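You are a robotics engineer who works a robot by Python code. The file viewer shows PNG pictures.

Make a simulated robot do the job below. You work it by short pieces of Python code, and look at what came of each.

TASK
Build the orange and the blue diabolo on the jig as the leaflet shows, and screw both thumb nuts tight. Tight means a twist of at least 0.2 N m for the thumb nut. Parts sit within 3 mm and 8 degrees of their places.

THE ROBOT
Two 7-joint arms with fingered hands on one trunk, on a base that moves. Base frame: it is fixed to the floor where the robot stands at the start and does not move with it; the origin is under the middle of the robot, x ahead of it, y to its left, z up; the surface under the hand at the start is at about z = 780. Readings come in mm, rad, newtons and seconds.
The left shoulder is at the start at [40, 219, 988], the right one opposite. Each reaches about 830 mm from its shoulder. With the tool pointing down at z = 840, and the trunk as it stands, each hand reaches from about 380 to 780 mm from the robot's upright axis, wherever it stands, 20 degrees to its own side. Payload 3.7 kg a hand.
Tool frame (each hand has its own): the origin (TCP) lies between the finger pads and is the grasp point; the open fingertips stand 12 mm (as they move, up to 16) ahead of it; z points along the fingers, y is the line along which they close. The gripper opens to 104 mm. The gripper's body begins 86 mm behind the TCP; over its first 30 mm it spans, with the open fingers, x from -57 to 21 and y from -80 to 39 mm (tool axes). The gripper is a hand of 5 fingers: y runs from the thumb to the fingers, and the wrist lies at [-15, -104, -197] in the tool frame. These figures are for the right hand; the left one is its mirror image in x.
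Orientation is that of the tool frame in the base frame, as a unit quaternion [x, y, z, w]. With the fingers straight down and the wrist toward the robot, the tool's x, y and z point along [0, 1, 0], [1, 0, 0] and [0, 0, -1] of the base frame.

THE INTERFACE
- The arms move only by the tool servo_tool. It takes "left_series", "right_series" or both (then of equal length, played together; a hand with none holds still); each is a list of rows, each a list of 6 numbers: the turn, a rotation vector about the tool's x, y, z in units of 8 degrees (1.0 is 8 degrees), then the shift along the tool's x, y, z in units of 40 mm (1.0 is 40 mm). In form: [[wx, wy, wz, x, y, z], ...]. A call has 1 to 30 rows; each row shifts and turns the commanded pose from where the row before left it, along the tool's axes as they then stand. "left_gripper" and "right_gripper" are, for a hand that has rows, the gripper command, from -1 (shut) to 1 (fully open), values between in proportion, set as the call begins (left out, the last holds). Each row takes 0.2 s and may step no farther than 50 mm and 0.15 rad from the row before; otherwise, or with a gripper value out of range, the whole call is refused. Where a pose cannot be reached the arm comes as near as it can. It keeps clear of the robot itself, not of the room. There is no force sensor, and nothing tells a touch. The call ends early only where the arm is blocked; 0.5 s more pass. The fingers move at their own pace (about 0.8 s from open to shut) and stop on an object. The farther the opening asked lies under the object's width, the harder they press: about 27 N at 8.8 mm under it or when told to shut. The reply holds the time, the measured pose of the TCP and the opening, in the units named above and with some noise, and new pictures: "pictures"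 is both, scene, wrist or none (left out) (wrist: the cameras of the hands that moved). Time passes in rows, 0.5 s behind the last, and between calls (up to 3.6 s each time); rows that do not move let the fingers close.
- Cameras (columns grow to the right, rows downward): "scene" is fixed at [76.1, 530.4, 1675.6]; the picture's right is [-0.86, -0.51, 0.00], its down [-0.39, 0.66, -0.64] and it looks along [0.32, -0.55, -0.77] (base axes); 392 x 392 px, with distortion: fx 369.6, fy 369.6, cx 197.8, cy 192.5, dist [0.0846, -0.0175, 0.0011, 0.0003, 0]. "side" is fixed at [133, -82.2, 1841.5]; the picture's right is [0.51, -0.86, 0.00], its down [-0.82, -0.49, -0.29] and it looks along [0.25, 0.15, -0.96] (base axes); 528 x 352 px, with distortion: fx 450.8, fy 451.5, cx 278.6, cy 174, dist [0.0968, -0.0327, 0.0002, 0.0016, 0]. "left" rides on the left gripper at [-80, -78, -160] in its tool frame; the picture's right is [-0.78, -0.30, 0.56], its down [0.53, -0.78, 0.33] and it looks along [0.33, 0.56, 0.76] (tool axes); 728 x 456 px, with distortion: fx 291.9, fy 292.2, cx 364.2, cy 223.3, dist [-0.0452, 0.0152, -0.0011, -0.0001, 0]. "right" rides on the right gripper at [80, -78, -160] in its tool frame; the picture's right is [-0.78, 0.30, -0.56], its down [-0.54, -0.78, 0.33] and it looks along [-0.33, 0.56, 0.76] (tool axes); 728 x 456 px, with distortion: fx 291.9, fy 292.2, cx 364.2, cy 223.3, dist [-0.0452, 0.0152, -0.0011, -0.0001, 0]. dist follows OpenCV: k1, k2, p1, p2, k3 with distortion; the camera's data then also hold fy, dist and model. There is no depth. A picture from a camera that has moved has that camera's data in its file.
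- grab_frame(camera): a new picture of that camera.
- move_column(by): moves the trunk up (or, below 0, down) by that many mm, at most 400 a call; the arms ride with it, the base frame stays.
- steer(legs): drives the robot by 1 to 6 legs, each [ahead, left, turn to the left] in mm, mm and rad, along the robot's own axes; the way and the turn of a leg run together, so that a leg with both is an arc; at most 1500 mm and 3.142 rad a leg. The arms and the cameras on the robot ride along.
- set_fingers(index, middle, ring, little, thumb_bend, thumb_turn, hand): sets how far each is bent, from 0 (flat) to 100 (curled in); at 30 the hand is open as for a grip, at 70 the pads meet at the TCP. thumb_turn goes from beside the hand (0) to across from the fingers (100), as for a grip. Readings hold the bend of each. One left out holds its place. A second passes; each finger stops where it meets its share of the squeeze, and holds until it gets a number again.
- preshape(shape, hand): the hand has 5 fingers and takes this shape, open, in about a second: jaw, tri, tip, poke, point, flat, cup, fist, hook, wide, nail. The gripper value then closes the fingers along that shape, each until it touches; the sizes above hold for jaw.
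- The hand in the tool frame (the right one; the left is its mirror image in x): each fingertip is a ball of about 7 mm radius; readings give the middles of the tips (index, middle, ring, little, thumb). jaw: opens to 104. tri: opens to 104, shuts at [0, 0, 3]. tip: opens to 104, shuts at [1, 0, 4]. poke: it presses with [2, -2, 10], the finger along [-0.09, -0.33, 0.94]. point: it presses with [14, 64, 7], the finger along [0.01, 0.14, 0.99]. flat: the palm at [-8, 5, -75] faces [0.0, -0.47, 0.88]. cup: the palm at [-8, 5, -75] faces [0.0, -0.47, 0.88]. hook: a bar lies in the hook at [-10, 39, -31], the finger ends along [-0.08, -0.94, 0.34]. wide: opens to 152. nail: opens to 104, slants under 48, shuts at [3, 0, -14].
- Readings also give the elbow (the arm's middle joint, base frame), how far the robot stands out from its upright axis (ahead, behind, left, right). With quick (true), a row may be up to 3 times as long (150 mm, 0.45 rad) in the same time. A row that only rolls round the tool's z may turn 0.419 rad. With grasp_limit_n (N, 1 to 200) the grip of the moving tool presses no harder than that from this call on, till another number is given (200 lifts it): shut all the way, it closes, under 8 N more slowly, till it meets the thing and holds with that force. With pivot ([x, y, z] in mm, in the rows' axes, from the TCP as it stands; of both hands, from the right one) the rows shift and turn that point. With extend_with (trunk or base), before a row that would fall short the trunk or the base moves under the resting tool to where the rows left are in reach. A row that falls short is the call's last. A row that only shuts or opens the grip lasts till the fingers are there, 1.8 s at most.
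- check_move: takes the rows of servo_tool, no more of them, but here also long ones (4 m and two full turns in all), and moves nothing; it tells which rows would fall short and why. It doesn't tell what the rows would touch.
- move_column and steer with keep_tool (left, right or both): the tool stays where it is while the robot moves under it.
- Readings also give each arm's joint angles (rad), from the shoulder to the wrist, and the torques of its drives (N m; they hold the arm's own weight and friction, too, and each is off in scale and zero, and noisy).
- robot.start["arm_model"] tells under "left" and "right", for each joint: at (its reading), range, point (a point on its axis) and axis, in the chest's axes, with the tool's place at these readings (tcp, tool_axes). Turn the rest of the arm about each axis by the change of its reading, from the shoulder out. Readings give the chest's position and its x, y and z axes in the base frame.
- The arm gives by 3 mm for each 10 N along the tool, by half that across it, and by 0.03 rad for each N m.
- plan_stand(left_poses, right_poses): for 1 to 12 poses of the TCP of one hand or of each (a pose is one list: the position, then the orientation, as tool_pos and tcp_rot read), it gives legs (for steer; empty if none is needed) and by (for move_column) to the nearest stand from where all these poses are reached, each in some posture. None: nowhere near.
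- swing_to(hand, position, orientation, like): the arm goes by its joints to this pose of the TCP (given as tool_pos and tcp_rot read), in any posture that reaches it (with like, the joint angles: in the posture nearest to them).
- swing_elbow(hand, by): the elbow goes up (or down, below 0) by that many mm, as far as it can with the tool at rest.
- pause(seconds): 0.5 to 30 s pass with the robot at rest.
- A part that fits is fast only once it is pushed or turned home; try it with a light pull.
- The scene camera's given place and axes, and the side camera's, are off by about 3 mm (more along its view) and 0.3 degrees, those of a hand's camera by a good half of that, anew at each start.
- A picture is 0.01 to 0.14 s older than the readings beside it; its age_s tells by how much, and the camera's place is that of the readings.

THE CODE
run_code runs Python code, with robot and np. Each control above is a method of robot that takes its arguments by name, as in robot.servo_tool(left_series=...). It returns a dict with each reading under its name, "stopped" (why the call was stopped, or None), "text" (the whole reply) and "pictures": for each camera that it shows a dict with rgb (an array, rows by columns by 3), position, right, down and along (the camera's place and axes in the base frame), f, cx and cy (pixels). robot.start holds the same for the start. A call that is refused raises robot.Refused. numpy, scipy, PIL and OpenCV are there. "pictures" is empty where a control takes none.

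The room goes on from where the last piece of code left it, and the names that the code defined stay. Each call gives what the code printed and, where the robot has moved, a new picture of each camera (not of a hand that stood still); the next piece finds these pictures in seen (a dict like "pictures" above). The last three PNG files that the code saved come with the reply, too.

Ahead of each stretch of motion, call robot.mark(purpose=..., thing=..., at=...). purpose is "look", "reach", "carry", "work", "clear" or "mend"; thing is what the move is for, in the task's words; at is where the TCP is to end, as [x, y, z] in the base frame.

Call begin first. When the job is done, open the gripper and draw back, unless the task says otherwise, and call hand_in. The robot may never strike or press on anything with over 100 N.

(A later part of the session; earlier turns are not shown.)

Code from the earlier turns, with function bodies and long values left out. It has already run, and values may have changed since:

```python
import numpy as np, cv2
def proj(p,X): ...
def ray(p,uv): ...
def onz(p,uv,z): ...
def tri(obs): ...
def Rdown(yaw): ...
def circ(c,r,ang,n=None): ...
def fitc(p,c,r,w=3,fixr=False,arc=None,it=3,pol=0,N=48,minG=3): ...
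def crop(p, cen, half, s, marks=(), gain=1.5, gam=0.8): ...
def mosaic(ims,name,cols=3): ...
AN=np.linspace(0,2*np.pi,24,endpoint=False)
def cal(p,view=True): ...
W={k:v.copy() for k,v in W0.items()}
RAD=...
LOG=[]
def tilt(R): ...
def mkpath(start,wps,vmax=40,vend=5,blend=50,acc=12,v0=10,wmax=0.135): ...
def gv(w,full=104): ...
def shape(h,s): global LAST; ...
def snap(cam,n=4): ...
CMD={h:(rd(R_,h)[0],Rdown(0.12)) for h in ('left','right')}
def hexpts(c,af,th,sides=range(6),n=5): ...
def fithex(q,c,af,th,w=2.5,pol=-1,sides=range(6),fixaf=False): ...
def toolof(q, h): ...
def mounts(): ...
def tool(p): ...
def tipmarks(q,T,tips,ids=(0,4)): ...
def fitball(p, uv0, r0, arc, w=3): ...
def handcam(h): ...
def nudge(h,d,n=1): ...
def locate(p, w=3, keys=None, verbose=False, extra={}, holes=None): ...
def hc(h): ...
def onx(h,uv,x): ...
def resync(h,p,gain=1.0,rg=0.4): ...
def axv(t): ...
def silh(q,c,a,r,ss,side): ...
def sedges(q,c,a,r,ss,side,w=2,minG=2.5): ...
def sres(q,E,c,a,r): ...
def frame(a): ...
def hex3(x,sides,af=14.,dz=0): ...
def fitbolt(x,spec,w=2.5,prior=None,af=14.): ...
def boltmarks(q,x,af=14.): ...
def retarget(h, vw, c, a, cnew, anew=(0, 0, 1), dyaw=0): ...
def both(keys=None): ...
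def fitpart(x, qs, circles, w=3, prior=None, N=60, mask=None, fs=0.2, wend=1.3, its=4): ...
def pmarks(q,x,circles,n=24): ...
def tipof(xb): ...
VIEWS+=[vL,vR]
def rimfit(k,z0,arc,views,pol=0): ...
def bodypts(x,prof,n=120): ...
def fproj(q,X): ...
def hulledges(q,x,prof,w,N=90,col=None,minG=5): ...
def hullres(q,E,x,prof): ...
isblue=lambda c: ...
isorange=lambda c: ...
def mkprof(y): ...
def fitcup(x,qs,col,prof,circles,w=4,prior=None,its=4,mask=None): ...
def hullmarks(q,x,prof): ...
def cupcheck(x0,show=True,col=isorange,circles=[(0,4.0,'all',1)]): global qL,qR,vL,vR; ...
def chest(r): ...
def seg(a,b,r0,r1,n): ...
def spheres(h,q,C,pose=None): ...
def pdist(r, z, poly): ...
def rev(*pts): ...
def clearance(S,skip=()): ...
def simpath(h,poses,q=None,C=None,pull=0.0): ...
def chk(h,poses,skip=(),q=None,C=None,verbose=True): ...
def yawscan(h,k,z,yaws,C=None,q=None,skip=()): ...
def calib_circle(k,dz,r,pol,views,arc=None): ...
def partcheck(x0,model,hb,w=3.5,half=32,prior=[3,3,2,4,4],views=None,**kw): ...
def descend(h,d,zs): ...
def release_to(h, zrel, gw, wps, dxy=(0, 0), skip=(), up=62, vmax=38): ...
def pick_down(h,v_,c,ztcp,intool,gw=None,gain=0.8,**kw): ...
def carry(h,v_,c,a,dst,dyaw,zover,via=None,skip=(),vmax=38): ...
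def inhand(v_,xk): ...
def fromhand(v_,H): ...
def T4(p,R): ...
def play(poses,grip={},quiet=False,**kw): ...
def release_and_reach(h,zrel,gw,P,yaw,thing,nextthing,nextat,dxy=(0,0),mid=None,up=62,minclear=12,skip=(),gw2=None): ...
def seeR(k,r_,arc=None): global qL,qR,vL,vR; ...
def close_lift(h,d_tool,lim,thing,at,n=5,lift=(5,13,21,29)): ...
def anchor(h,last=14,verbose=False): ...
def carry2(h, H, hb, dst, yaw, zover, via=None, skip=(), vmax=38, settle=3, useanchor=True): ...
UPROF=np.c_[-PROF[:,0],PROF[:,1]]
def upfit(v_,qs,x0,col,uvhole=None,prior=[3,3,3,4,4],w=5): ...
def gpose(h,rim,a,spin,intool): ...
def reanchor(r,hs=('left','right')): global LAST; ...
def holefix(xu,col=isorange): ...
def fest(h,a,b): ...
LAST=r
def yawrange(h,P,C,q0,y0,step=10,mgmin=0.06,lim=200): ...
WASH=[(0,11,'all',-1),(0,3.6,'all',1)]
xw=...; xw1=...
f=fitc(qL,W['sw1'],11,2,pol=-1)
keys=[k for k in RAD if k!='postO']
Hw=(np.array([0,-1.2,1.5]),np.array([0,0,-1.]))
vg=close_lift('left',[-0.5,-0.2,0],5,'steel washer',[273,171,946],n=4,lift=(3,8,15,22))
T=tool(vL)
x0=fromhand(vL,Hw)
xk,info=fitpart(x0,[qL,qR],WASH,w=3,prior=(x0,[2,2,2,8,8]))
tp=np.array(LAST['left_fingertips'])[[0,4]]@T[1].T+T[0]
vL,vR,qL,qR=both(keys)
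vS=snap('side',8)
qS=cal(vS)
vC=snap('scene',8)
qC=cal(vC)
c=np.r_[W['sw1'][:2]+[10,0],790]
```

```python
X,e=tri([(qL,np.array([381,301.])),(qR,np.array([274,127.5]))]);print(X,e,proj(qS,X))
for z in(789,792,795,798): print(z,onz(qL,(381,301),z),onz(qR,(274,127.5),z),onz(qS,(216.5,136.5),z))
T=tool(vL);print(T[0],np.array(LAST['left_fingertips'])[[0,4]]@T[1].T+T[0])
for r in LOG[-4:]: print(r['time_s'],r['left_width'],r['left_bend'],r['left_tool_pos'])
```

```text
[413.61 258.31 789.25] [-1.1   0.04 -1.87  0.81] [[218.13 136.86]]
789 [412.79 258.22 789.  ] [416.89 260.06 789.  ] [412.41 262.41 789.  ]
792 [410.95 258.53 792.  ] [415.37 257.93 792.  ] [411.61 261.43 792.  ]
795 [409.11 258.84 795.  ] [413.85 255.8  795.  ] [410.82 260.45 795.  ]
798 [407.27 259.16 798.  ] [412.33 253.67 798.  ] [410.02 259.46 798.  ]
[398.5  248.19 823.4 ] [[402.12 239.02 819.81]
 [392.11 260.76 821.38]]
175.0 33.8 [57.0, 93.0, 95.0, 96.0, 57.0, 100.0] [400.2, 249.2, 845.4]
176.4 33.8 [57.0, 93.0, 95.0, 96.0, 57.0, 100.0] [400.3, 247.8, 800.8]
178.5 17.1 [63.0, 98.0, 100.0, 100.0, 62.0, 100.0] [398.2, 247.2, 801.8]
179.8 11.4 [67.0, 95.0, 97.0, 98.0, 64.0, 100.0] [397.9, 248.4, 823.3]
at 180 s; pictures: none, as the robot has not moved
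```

```python
robot.mark(purpose='mend',thing='steel washer',at=[414,258,781])
shape('left','nail')
vL,vR,qL,qR=both(keys);T=tool(vL)
x0=np.r_[414,258.5,790.3,0,0];xk,info=fitpart(x0,[qL,qR],WASH,w=4,prior=(x0,[4,4,3,8,8]));print(xk,info,inhand(vL,xk))
mosaic([crop(qL,proj(qL,xk[:3])[0],50,8,pmarks(qL,xk,WASH),1.9),crop(qR,proj(qR,xk[:3])[0],25,16,pmarks(qR,xk,WASH),1.6)],'a.png')
```

```text
left pos [398.  248.3 823.3] yaw -62.1 tilt [ 0.25 -0.06] err [-0.75  1.08  1.  ] w 93.3 q [ 1.05  0.92 -0.78  1.89  1.54 -1.38 -0.26]
   tips [[0.2, 56.4, 2.5], [9.5, -1.9, -47.0], [24.4, -6.9, -55.4], [36.3, -8.4, -61.4], [-0.1, -56.9, 2.2]] bend [32.0, 93.0, 95.0, 96.0, 33.0, 98.0]
[415.9  258.41 790.82   0.98   0.4 ] [(0, 0, 11, 46, 0.25, 0.29), (0, 0, 3.6, 23, 0.0, 0.1), (1, 0, 11, 45, -0.01, 0.22), (1, 0, 3.6, 23, 0.09, 0.31)] (array([20.1, -1.3, 32.4]), array([ 0.02,  0.  , -1.  ]))
at 181 s; pictures: scene, left, side, a.png
```

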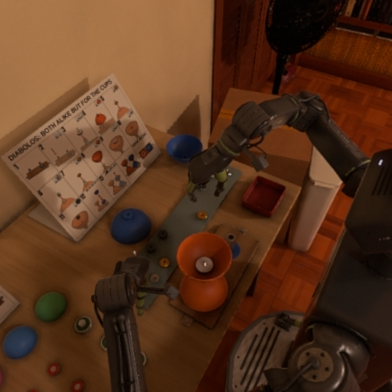

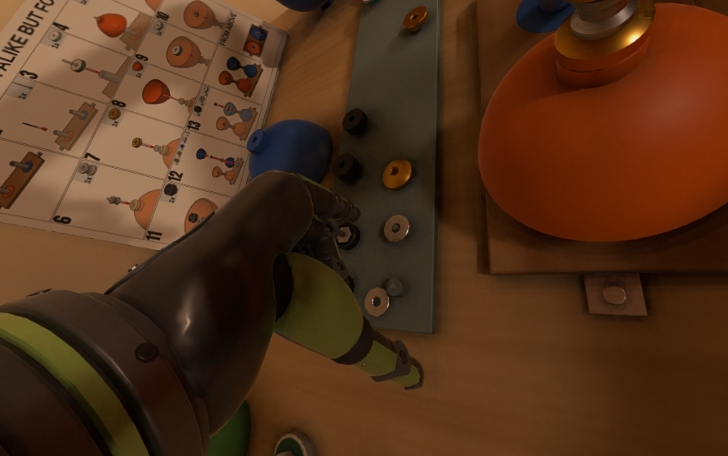

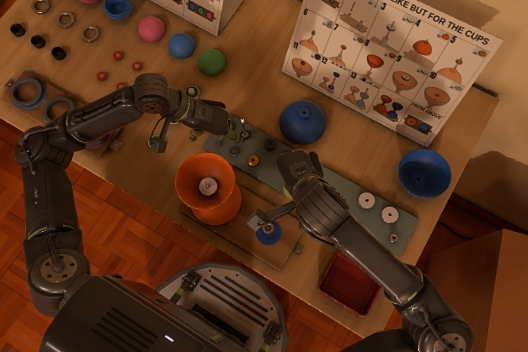

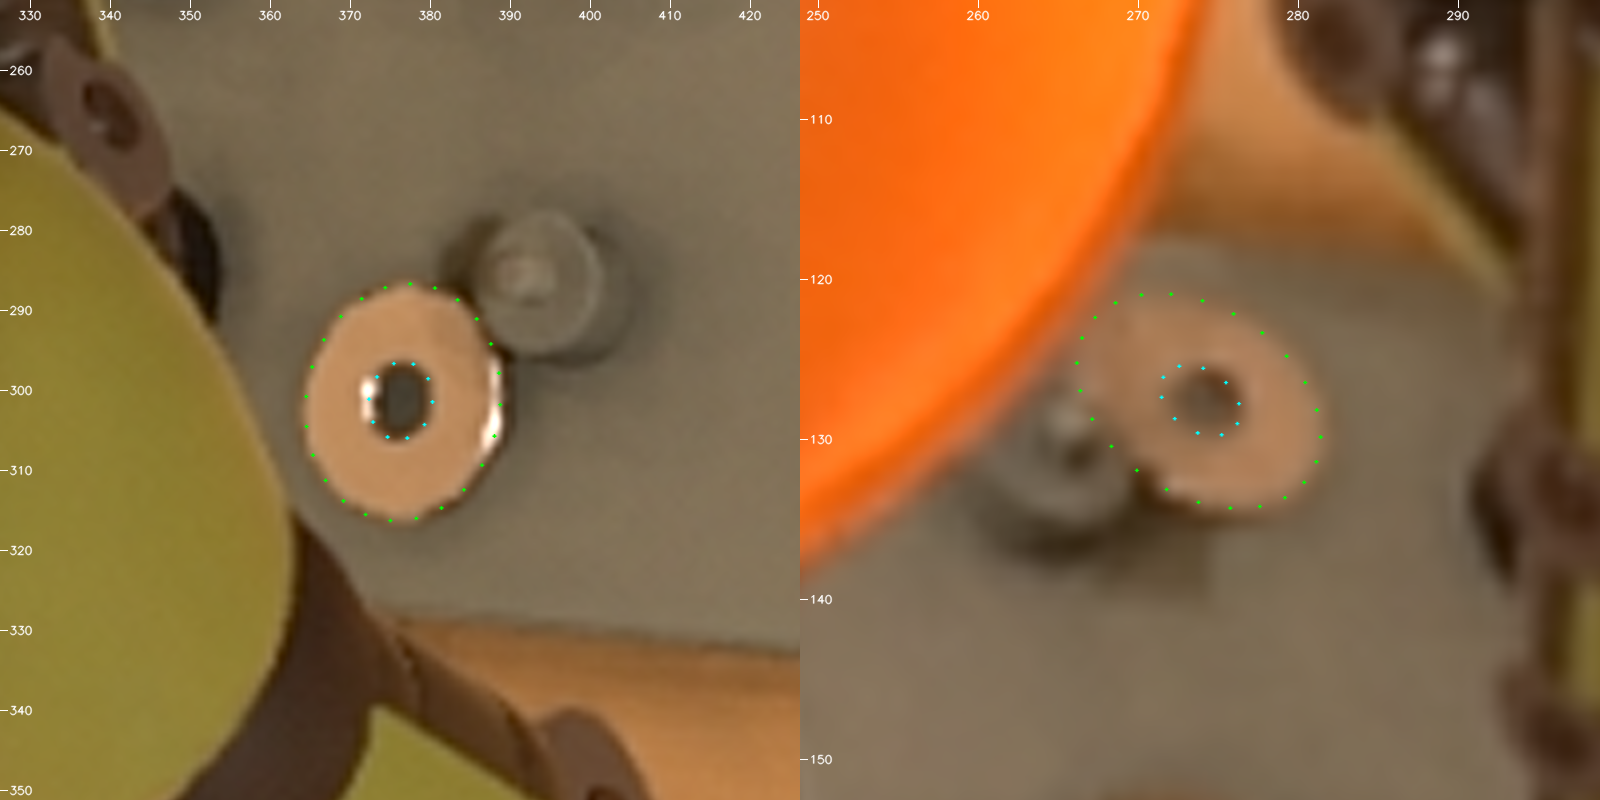

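```python
W['sw1m']=xk[:3].copy()
resync('left',vL,0.8,0.3);R=Rdown(-74)
P=np.r_[xk[:2],785.0]-R@np.array([-2.7,-0.8,0])
ps=mkpath(CMD['left'],[(np.r_[P[:2],815],-74,12),(P,-74)],vmax=12,vend=2.5)
w_,sim=chk('left',ps);print(sim[-1][3][6])
play({'left':ps},{'left':gv(32)})
vL,vR,qL,qR=both(keys);T=tool(vL)
f=fitc(qL,W['sw1m'],11,2,pol=-1);print(T[0],f,T[1].T@(f[0]-T[0]),LAST['left_elbow'],list(vL['obs']))
tp=np.array(LAST['left_fingertips'])[[0,4]]@T[1].T+T[0];print(tp);fest('left',LOG[-2],LOG[-1])
mosaic([crop(qL,proj(qL,W['sw1m'])[0],66,6,[proj(qL,circ(f[0],11,AN)),proj(qL,tp)],1.9),crop(qR,proj(qR,W['sw1m'])[0]+[15,0],50,8,[proj(qR,circ(f[0],11,AN)),proj(qR,tp)],1.6)],'a.png')
```

```text
left rows 5 ikerr 0.0 margin 0.58 {'table': (1, 4, 7), 'b2': (11, 1, 36), 'O': (42, 0, 44), 'blueDome': (116, 4, 41)}
[169.96 512.86 889.07  55.  ]
left pos [419.3 259.4 784.5] yaw -73.9 tilt [0.23 0.03] err [ 0.58  1.01 -0.5 ] w 37.1 q [ 1.    0.86 -0.79  1.7   1.61 -1.39 -0.62]
   tips [[-2.8, 22.9, -14.2], [9.5, -1.9, -47.0], [24.4, -6.9, -55.4], [36.9, -7.4, -61.6], [-1.0, -28.7, -13.5]] bend [70.0, 93.0, 95.0, 96.0, 41.0, 100.0]
[419.3  257.79 782.97] (array([415.69, 258.3 , 790.82]), np.float64(10.899915628592629), np.float64(0.22316581611114036), 40) [-3.3  -1.47 -7.86] [167.9, 512.1, 889.2] ['nut1', 'nut2']
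[[422.91 235.03 797.22]
 [410.33 285.11 796.4 ]]
dtq [ 0.61  0.65 -0.14  0.86  0.19 -0.08  0.04] F on tool [ 2.74 -1.02 -2.09] Jz [ 0.44 -0.01  0.35  0.1   0.07  0.08  0.01] res [ 0.25  0.23 -0.46  0.39 -0.2   0.34 -0.04]
at 182 s; pictures: scene, left, side, a.png
```

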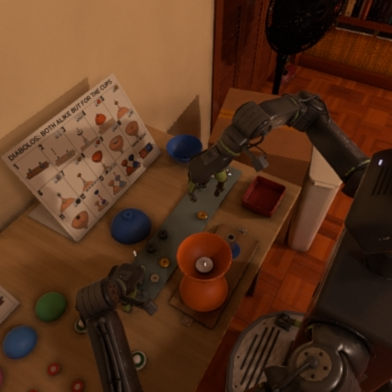

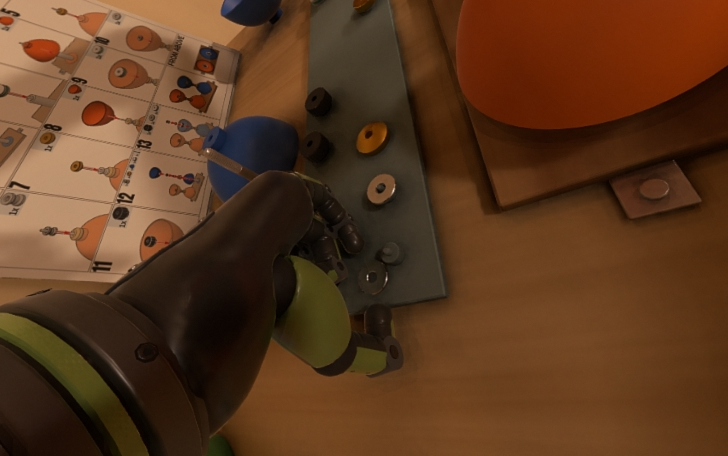

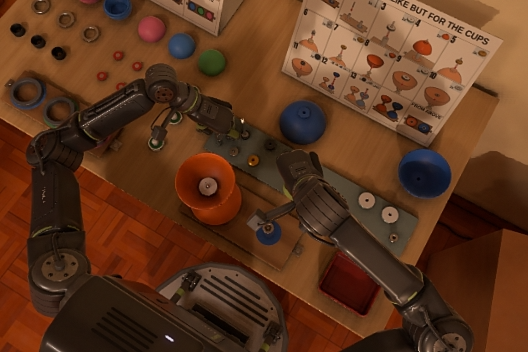

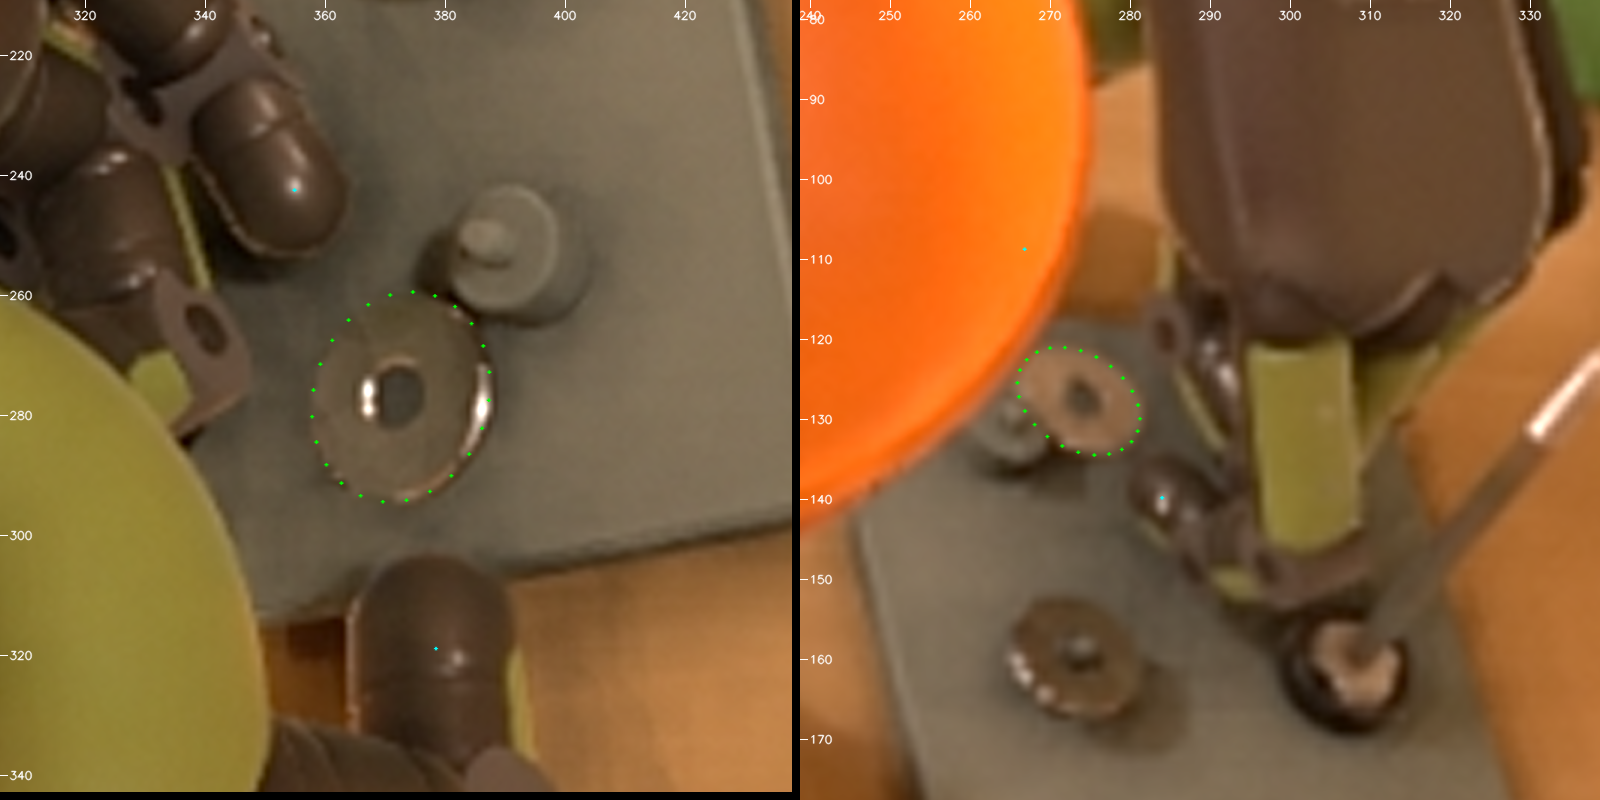

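```python
r=robot.grab_frame(camera='left');print([k for k in r]);print({k:r.get(k) for k in('time_s','left_width','left_fingertips','left_bend','left_tool_pos')})
vL,vR,qL,qR=both(keys);T=tool(vL);print(T[0])
vS=snap('side',8);qS=cal(vS);vC=snap('scene',8);qC=cal(vC)
mosaic([crop(qL,proj(qL,W['sw1m'])[0]+[0,10],66,6,[proj(qL,circ(f[0],11,AN)),proj(qL,tp)],1.9),crop(qC,proj(qC,W['sw1m'])[0],25,16,[proj(qC,circ(f[0],11,AN)),proj(qC,tp)],1.9)],'a.png')
```

```text
['stopped', 'text', 'taken', 'pictures']
{'time_s': None, 'left_width': None, 'left_fingertips': None, 'left_bend': None, 'left_tool_pos': None}
[419.31 257.79 782.98]
at 182 s; pictures: a.png
```

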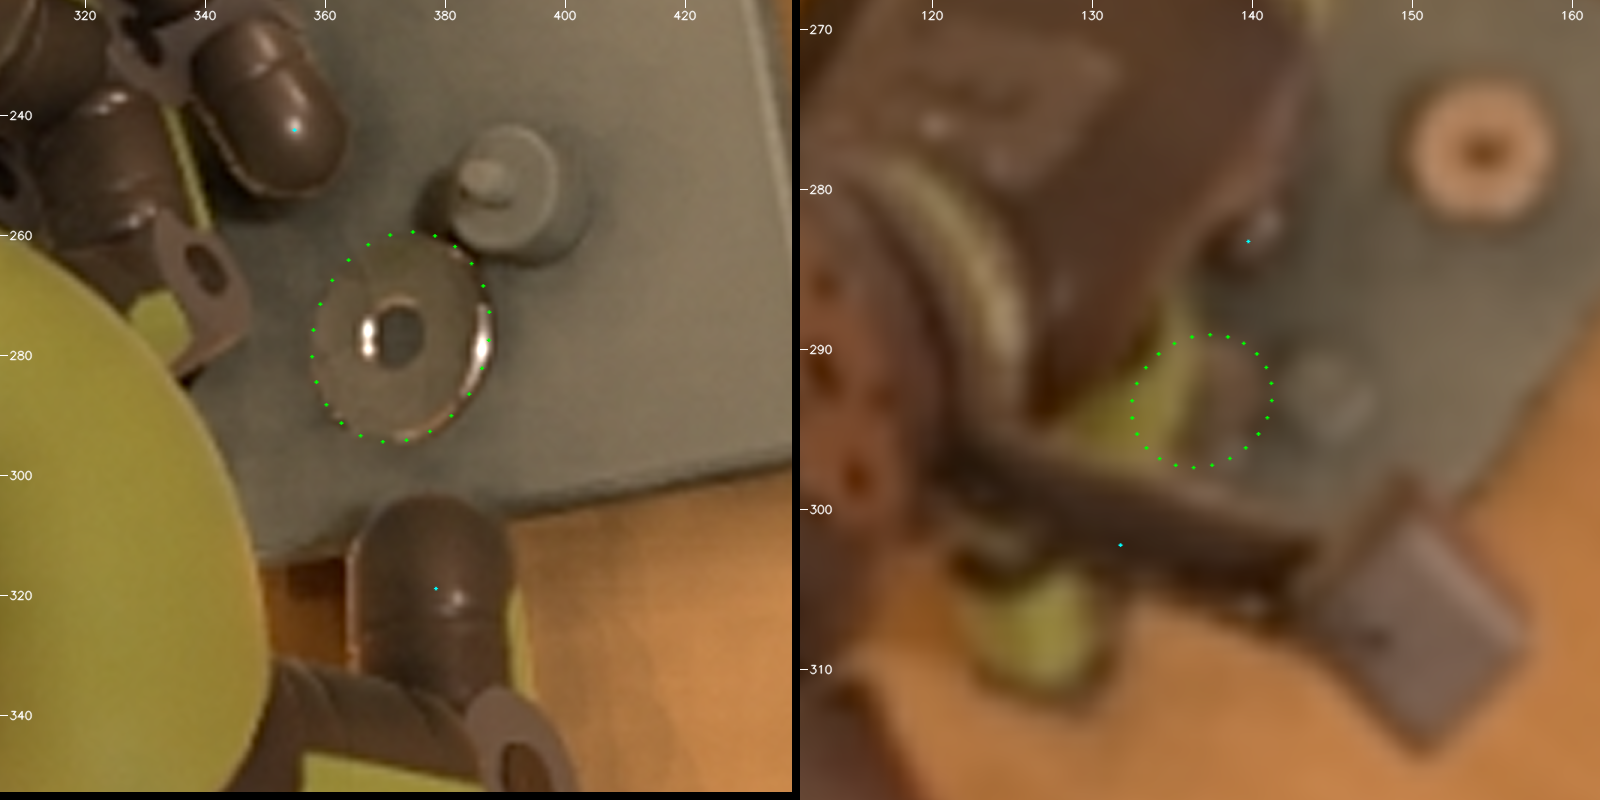

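```python
p0,R=CMD['left']
play({'left':[(p0+[0,0,3.5],R)]*3},{'left':gv(31)})
vL,vR,qL,qR=both(keys);T=tool(vL)
f=fitc(qL,W['sw1m'],11,2,pol=-1);print(T[0],f,T[1].T@(f[0]-T[0]),list(vL['obs']))
tp=np.array(LAST['left_fingertips'])[[0,4]]@T[1].T+T[0];print(tp);fest('left',LOG[-2],LOG[-1])
mosaic([crop(qL,proj(qL,W['sw1m'])[0],66,6,[proj(qL,circ(f[0],11,AN)),proj(qL,tp)],1.9),crop(qR,proj(qR,W['sw1m'])[0]+[15,0],50,8,[proj(qR,circ(f[0],11,AN)),proj(qR,tp)],1.6)],'a.png')
```

```text
left pos [420.6 257.1 786.3] yaw -73.9 tilt [ 0.13 -0.1 ] err [ 1.88 -1.29 -2.2 ] w 31.4 q [ 1.01  0.86 -0.79  1.7   1.62 -1.4  -0.61]
   tips [[-2.8, 22.9, -14.2], [9.5, -1.9, -47.0], [24.4, -6.9, -55.4], [36.9, -7.4, -61.6], [-2.1, -22.9, -15.5]] bend [70.0, 93.0, 95.0, 96.0, 50.0, 100.0]
[419.59 257.4  787.5 ] (array([415.9 , 258.54, 790.82]), np.float64(10.958749511137361), np.float64(0.2473768214933025), 42) [-3.22 -2.11 -3.33] ['blueDome', 'nut1', 'nut2']
[[423.23 234.64 801.74]
 [411.14 278.82 802.95]]
dtq [-0.06 -1.08  0.16 -0.37  0.04 -0.04 -0.04] F on tool [-1.67  1.75  0.81] Jz [ 0.44 -0.01  0.35  0.09  0.07  0.08  0.01] res [-0.04 -0.28  0.24 -0.37  0.07 -0.47 -0.02]
at 183 s; pictures: scene, left, side, a.png
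```

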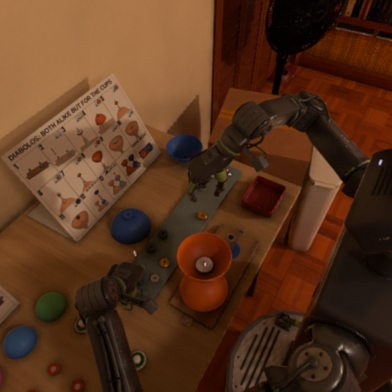

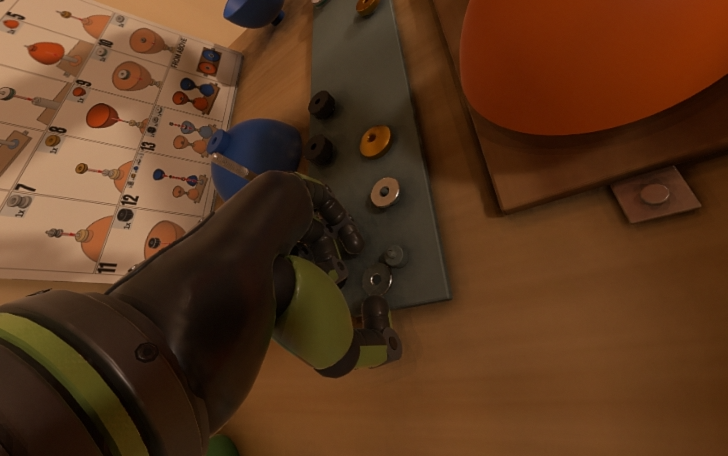

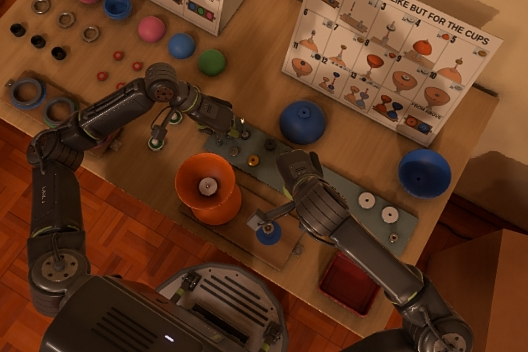

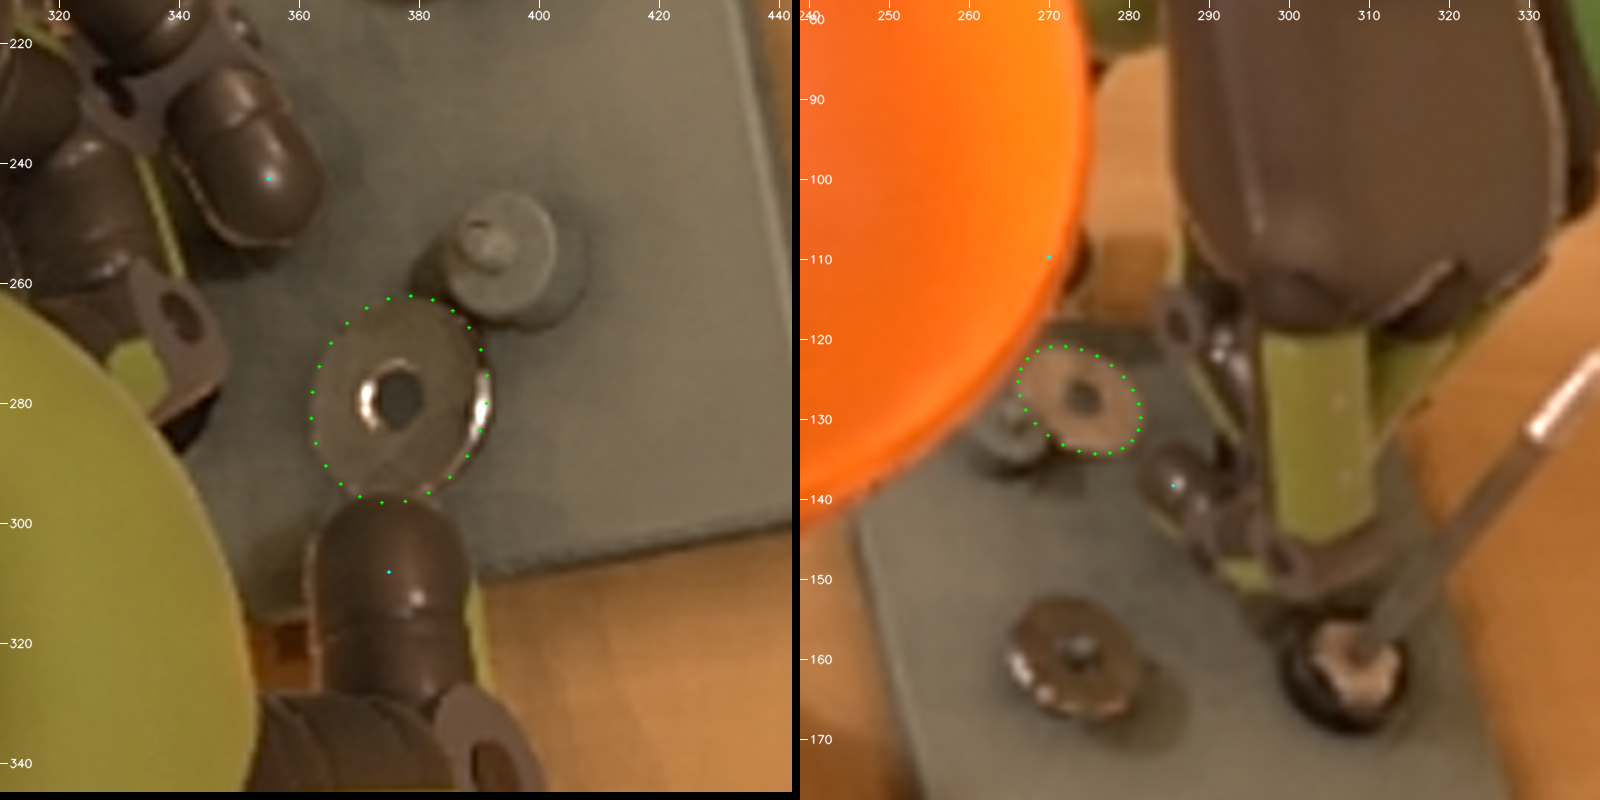

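```python
p0,R=CMD['left'];p1=p0+[0,0,-6.7]+R@np.array([-0.3,-0.4,0])
play({'left':[(p0+(p1-p0)*t,R) for t in(.45,.8,1)]});fest('left',LOG[-2],LOG[-1])
play({'left':[(p1,R)]*4},{'left':-1},grasp_limit_n=5);fest('left',LOG[-3],LOG[-1])
vL,vR,qL,qR=both(keys);T=tool(vL)
x0=np.r_[W['sw1m'],0,0];xk,info=fitpart(x0,[qL,qR],WASH,w=4,prior=(x0,[3,3,3,8,8]));print(T[0],xk,info,inhand(vL,xk))
tp=np.array(LAST['left_fingertips'])[[0,4]]@T[1].T+T[0];print(tp)
mosaic([crop(qL,proj(qL,W['sw1m'])[0],50,8,pmarks(qL,xk,WASH)+[proj(qL,tp)],1.9),crop(qR,proj(qR,W['sw1m'])[0]+[5,0],25,16,pmarks(qR,xk,WASH)+[proj(qR,tp)],1.6)],'a.png')
```

```text
left pos [418.2 258.7 782.6] yaw -73.9 tilt [0.11 0.02] err [-0.12  0.01  0.8 ] w 31.3 q [ 1.01  0.87 -0.81  1.7   1.62 -1.38 -0.62]
   tips [[-2.8, 22.9, -14.2], [9.5, -1.9, -47.0], [24.4, -6.9, -55.4], [36.1, -8.5, -62.2], [-2.1, -22.9, -15.5]] bend [70.0, 93.0, 95.0, 96.0, 50.0, 100.0]
dtq [ 0.08  0.04  0.16 -0.22 -0.01  0.02 -0.04] F on tool [-0.52 -0.14 -0.01] Jz [ 0.44 -0.01  0.35  0.1   0.07  0.08  0.01] res [-0.03 -0.04  0.06 -0.1   0.09 -0.05 -0.02]
left pos [418.3 258.5 782.9] yaw -73.9 tilt [ 0.13 -0.1 ] err [-0.02 -0.19  1.1 ] w 14.4 q [ 1.01  0.87 -0.81  1.7   1.62 -1.38 -0.62]
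   tips [[-3.4, 15.1, -13.6], [8.7, -1.9, -57.3], [25.5, -6.3, -63.6], [36.6, -6.2, -69.8], [-2.7, -16.9, -13.5]] bend [73.0, 100.0, 100.0, 100.0, 50.0, 100.0]
dtq [-1.46  0.15 -0.78 -0.27 -0.19 -0.13 -0.06] F on tool [-0.04 -0.15  2.87] Jz [ 0.44 -0.01  0.35  0.1   0.07  0.08  0.01] res [-0.2   0.04  0.21  0.04  0.04  0.11 -0.03]
[418.95 257.94 781.69] [414.95 258.29 790.66   0.39  -0.31] [(0, 0, 11, 33, 0.01, 0.09), (0, 0, 3.6, 22, 0.58, 0.58), (1, 0, 11, 27, -0.01, 0.22), (1, 0, 3.6, 23, 0.18, 0.22)] (array([-3.73, -1.42, -8.98]), array([ 0.01,  0.01, -1.  ]))
[[419.84 242.52 795.32]
 [411.63 273.46 795.13]]
at 187 s; pictures: scene, left, side, a.png
```

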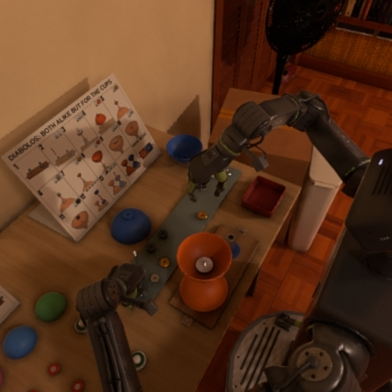

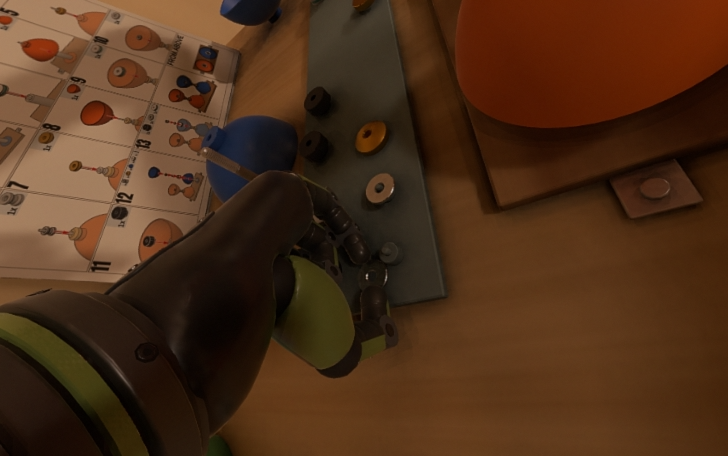

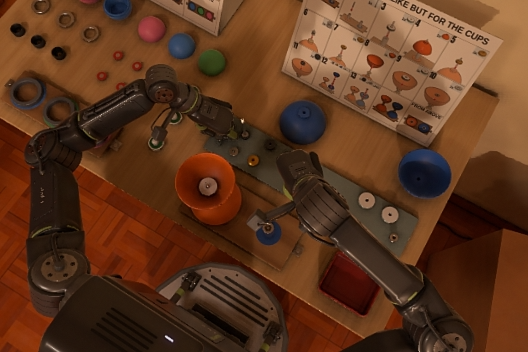

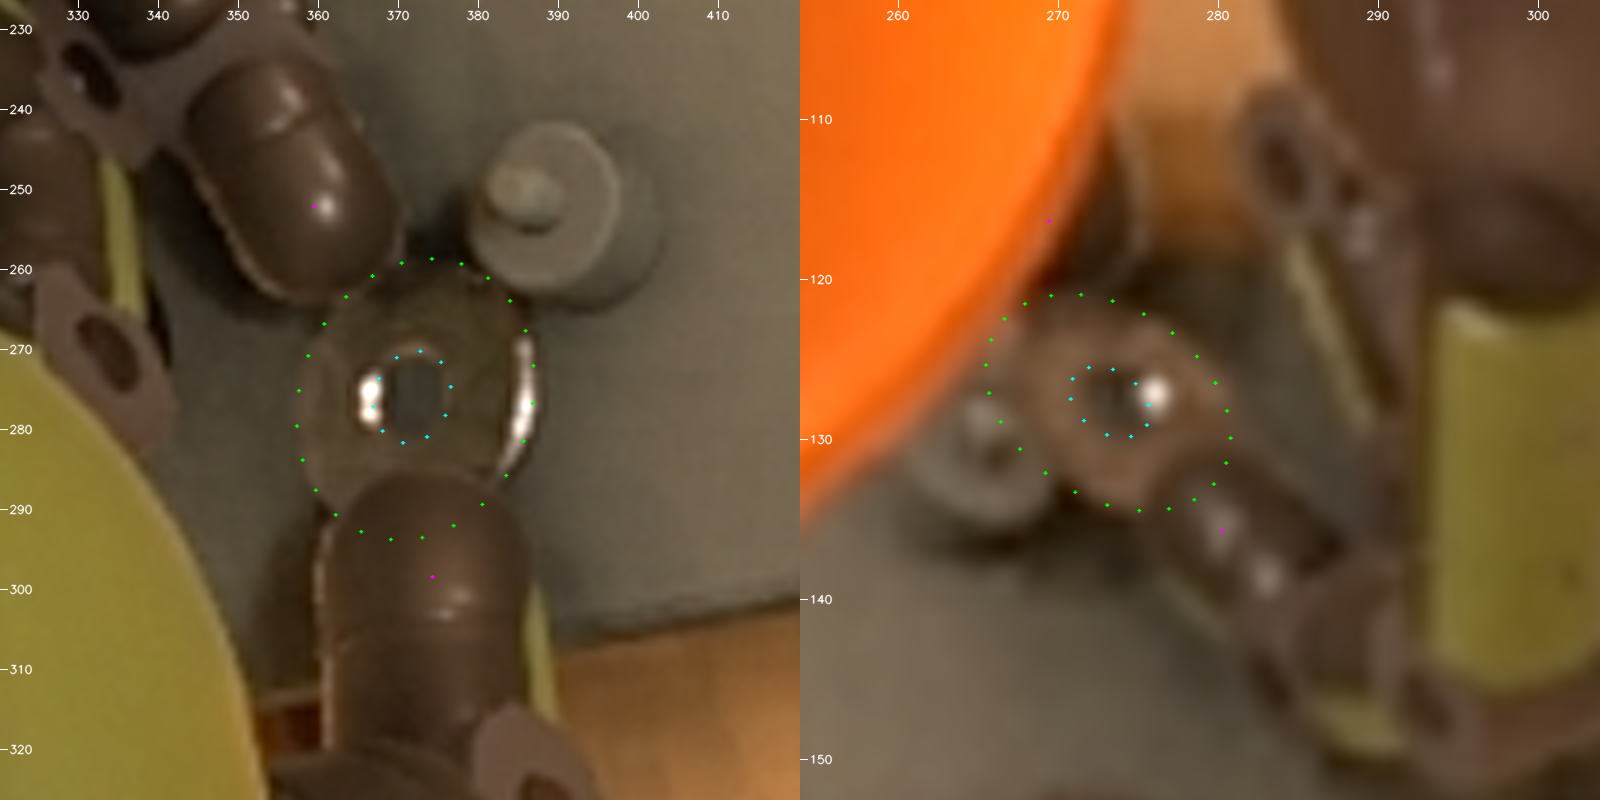

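```python
Hw=inhand(vL,xk)
p1,R=CMD['left']
play({'left':[(p1+[0,0,z],R) for z in(4,11,18)]})
vL,vR,qL,qR=both(keys);T=tool(vL)
x0=fromhand(vL,Hw);xk,info=fitpart(x0,[qL,qR],WASH,w=3,prior=(x0,[2,2,2,8,8]));print(T[0],xk,info,inhand(vL,xk))
tp=np.array(LAST['left_fingertips'])[[0,4]]@T[1].T+T[0];print(tp)
mosaic([crop(qL,proj(qL,xk[:3])[0],50,8,pmarks(qL,xk,WASH)+[proj(qL,tp)],1.9),crop(qR,proj(qR,xk[:3])[0]+[5,0],25,16,pmarks(qR,xk,WASH)+[proj(qR,tp)],1.6)],'a.png')
```

```text
left pos [419.1 258.7 799.8] yaw -73.8 tilt [ 0.24 -0.08] err [0.78 0.01 0.  ] w 14.3 q [ 1.04  0.87 -0.8   1.7   1.64 -1.41 -0.6 ]
   tips [[-2.9, 14.1, -13.3], [8.7, -1.9, -57.3], [25.5, -6.3, -63.6], [36.6, -6.2, -69.8], [-2.7, -16.9, -13.5]] bend [73.0, 100.0, 100.0, 100.0, 50.0, 100.0]
[419.79 259.1  798.64] [415.78 259.4  807.37  -0.78   0.12] [(0, 0, 11, 29, 0.01, 0.09), (0, 0, 3.6, 23, 0.42, 0.42), (1, 0, 11, 36, 0.02, 0.2), (1, 0, 3.6, 23, 0.21, 0.38)] (array([-3.73, -1.37, -8.75]), array([-0.01, -0.  , -1.  ]))
[[420.83 244.77 811.97]
 [412.45 274.62 812.08]]
at 188 s; pictures: scene, left, side, a.png
```

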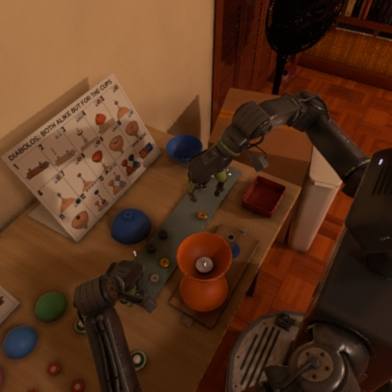

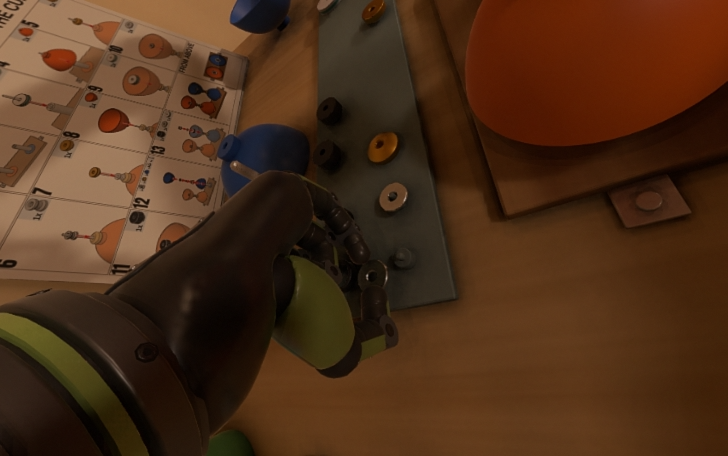

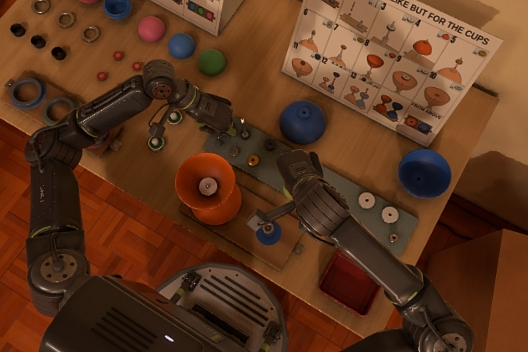

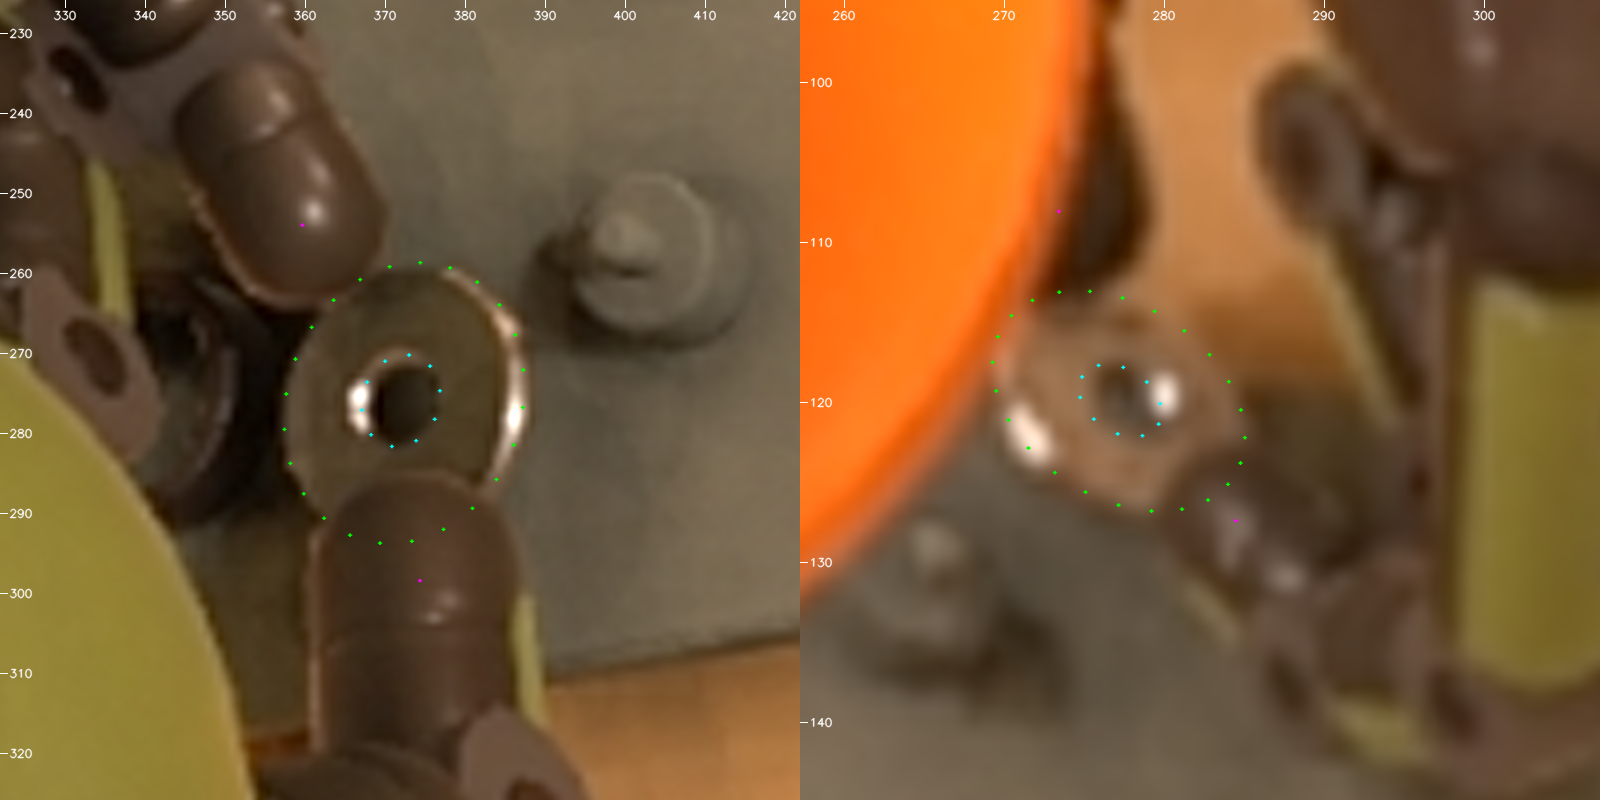

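```python
Hw=inhand(vL,xk)
print([(v['cam'],v.get('tips',np.zeros((5,3)))[0].round().tolist()) for v in VIEWS])
vS=snap('side',8);qS=cal(vS);vC=snap('scene',8);qC=cal(vC)
tw=lambda X:np.array(X,float)@T[1].T+T[0]
grid=tw([[-4,y,z] for y in(30,40,50,60) for z in(-10,-20,-30,-40,-50)])
mosaic([crop(qL,(350,270),100,4,[proj(qL,tp)],2.2),crop(qR,(300,100),50,8,[proj(qR,tp),proj(qR,grid)],1.8),crop(qS,proj(qS,T[0]+[0,0,30])[0],33,12,[proj(qS,tp),proj(qS,grid)],2.0),crop(qC,proj(qC,T[0]+[0,0,30])[0],33,12,[proj(qC,tp),proj(qC,grid)],2.0)],'a.png',cols=2)
```

```text
[('side', [0.0, 0.0, 0.0]), ('scene', [0.0, 0.0, 0.0]), ('left', [0.0, 0.0, 0.0]), ('right', [0.0, 0.0, 0.0]), ('left', [0.0, 0.0, 0.0]), ('right', [0.0, 0.0, 0.0]), ('left', [-1.0, 23.0, 3.0]), ('left', [-1.0, 23.0, 3.0]), ('left', [-2.0, 4.0, 4.0]), ('right', [2.0, 32.0, -12.0]), ('right', [2.0, 22.0, -13.0]), ('left', [-1.0, 5.0, 4.0]), ('left', [0.0, 17.0, 4.0]), ('right', [0.0, 35.0, -9.0])]
at 188 s; pictures: a.png
```

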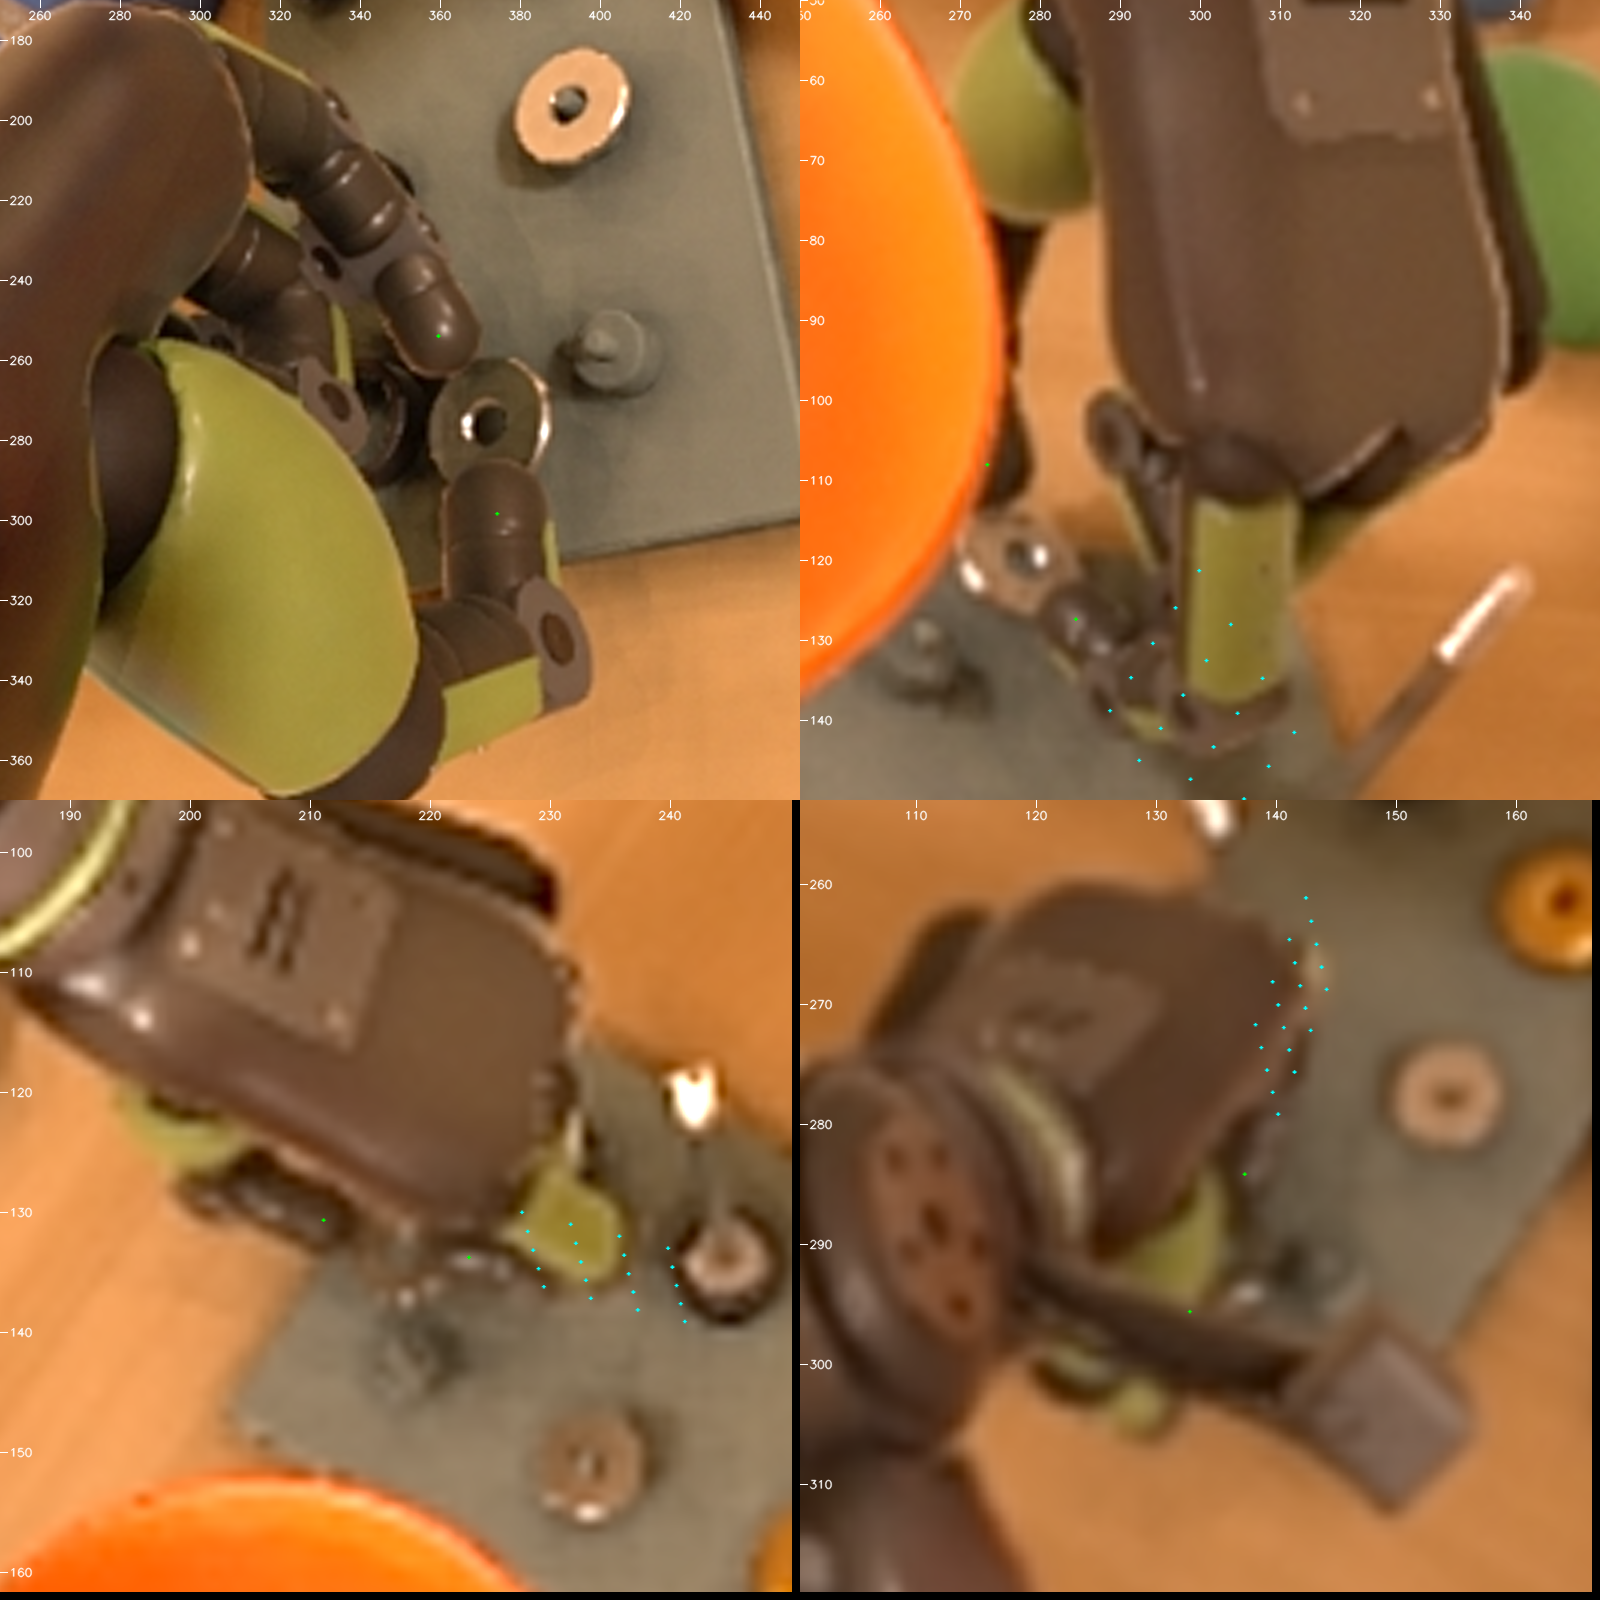

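```python
it=lambda X:T[1].T@(X-T[0])
for n,a,b in(('PIP',(335,197),(298,139)),('DIP',(357,228.5),(287.5,137))):
    X,e=tri([(qL,np.array(a,float)),(qR,np.array(b,float))]);print(n,it(X),e)
def ontx(q,uv,x):
    o=it(q['position']);d=T[1].T@ray(q,uv)[0];return o+d*(x-o[0])/d[0]
for n,uv,xs in(('thumbIP',(389,329),(-11,-13,-15)),('PIP-',(335,197),(-12,-14,-16)),('DIP-',(357,228.5),(-10,-12)),('DIP+',(332,236.5),(3,5))):
    print(n,[ontx(qL,uv,x).round(1) for x in xs])
print(UPROF.round(1))
g2=tw([[-3,y,z] for y in(-30,-40,-50,-60) for z in(-10,-20,-30,-40,-50,-60)])
mosaic([crop(qS,proj(qS,tw([0,-40,-30]))[0],20,20,[proj(qS,tp),proj(qS,g2)],2.2),crop(qC,proj(qC,tw([0,-40,-30]))[0],20,20,[proj(qC,tp),proj(qC,g2)],2.2),crop(qL,(370,320),66,6,[proj(qL,tp),proj(qL,g2)],2.2)],'a.png',cols=2)
```

```text
PIP [-10.69  45.74 -35.62] [-0.26  0.04 -0.49  0.21]
DIP [ -8.48  29.97 -15.83] [-0.02  0.   -0.04  0.01]
thumbIP [array([-11. , -39.5, -25.2]), array([-13. , -40.6, -29.2]), array([-15. , -41.7, -33.2])]
PIP- [array([-12. ,  43.6, -37.7]), array([-14. ,  40. , -41.4]), array([-16. ,  36.4, -45.1])]
DIP- [array([-10. ,  27.7, -19. ]), array([-12. ,  24.6, -23.1])]
DIP+ [array([  3. ,  25.6, -29.8]), array([  5. ,  28.1, -26.6])]
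[[61.4 59.7]
 [55.2 58.2]
 [49.1 56.3]
 [43.2 53.9]
 [37.5 51. ]
 [32.2 47.7]
 [27.2 43.9]
 [22.8 39.7]
 [18.8 35. ]
 [15.5 30.1]
 [12.8 25. ]
 [10.9 20.2]
 [ 9.6 16.1]
 [ 9.  14. ]]
at 188 s; pictures: a.png
```

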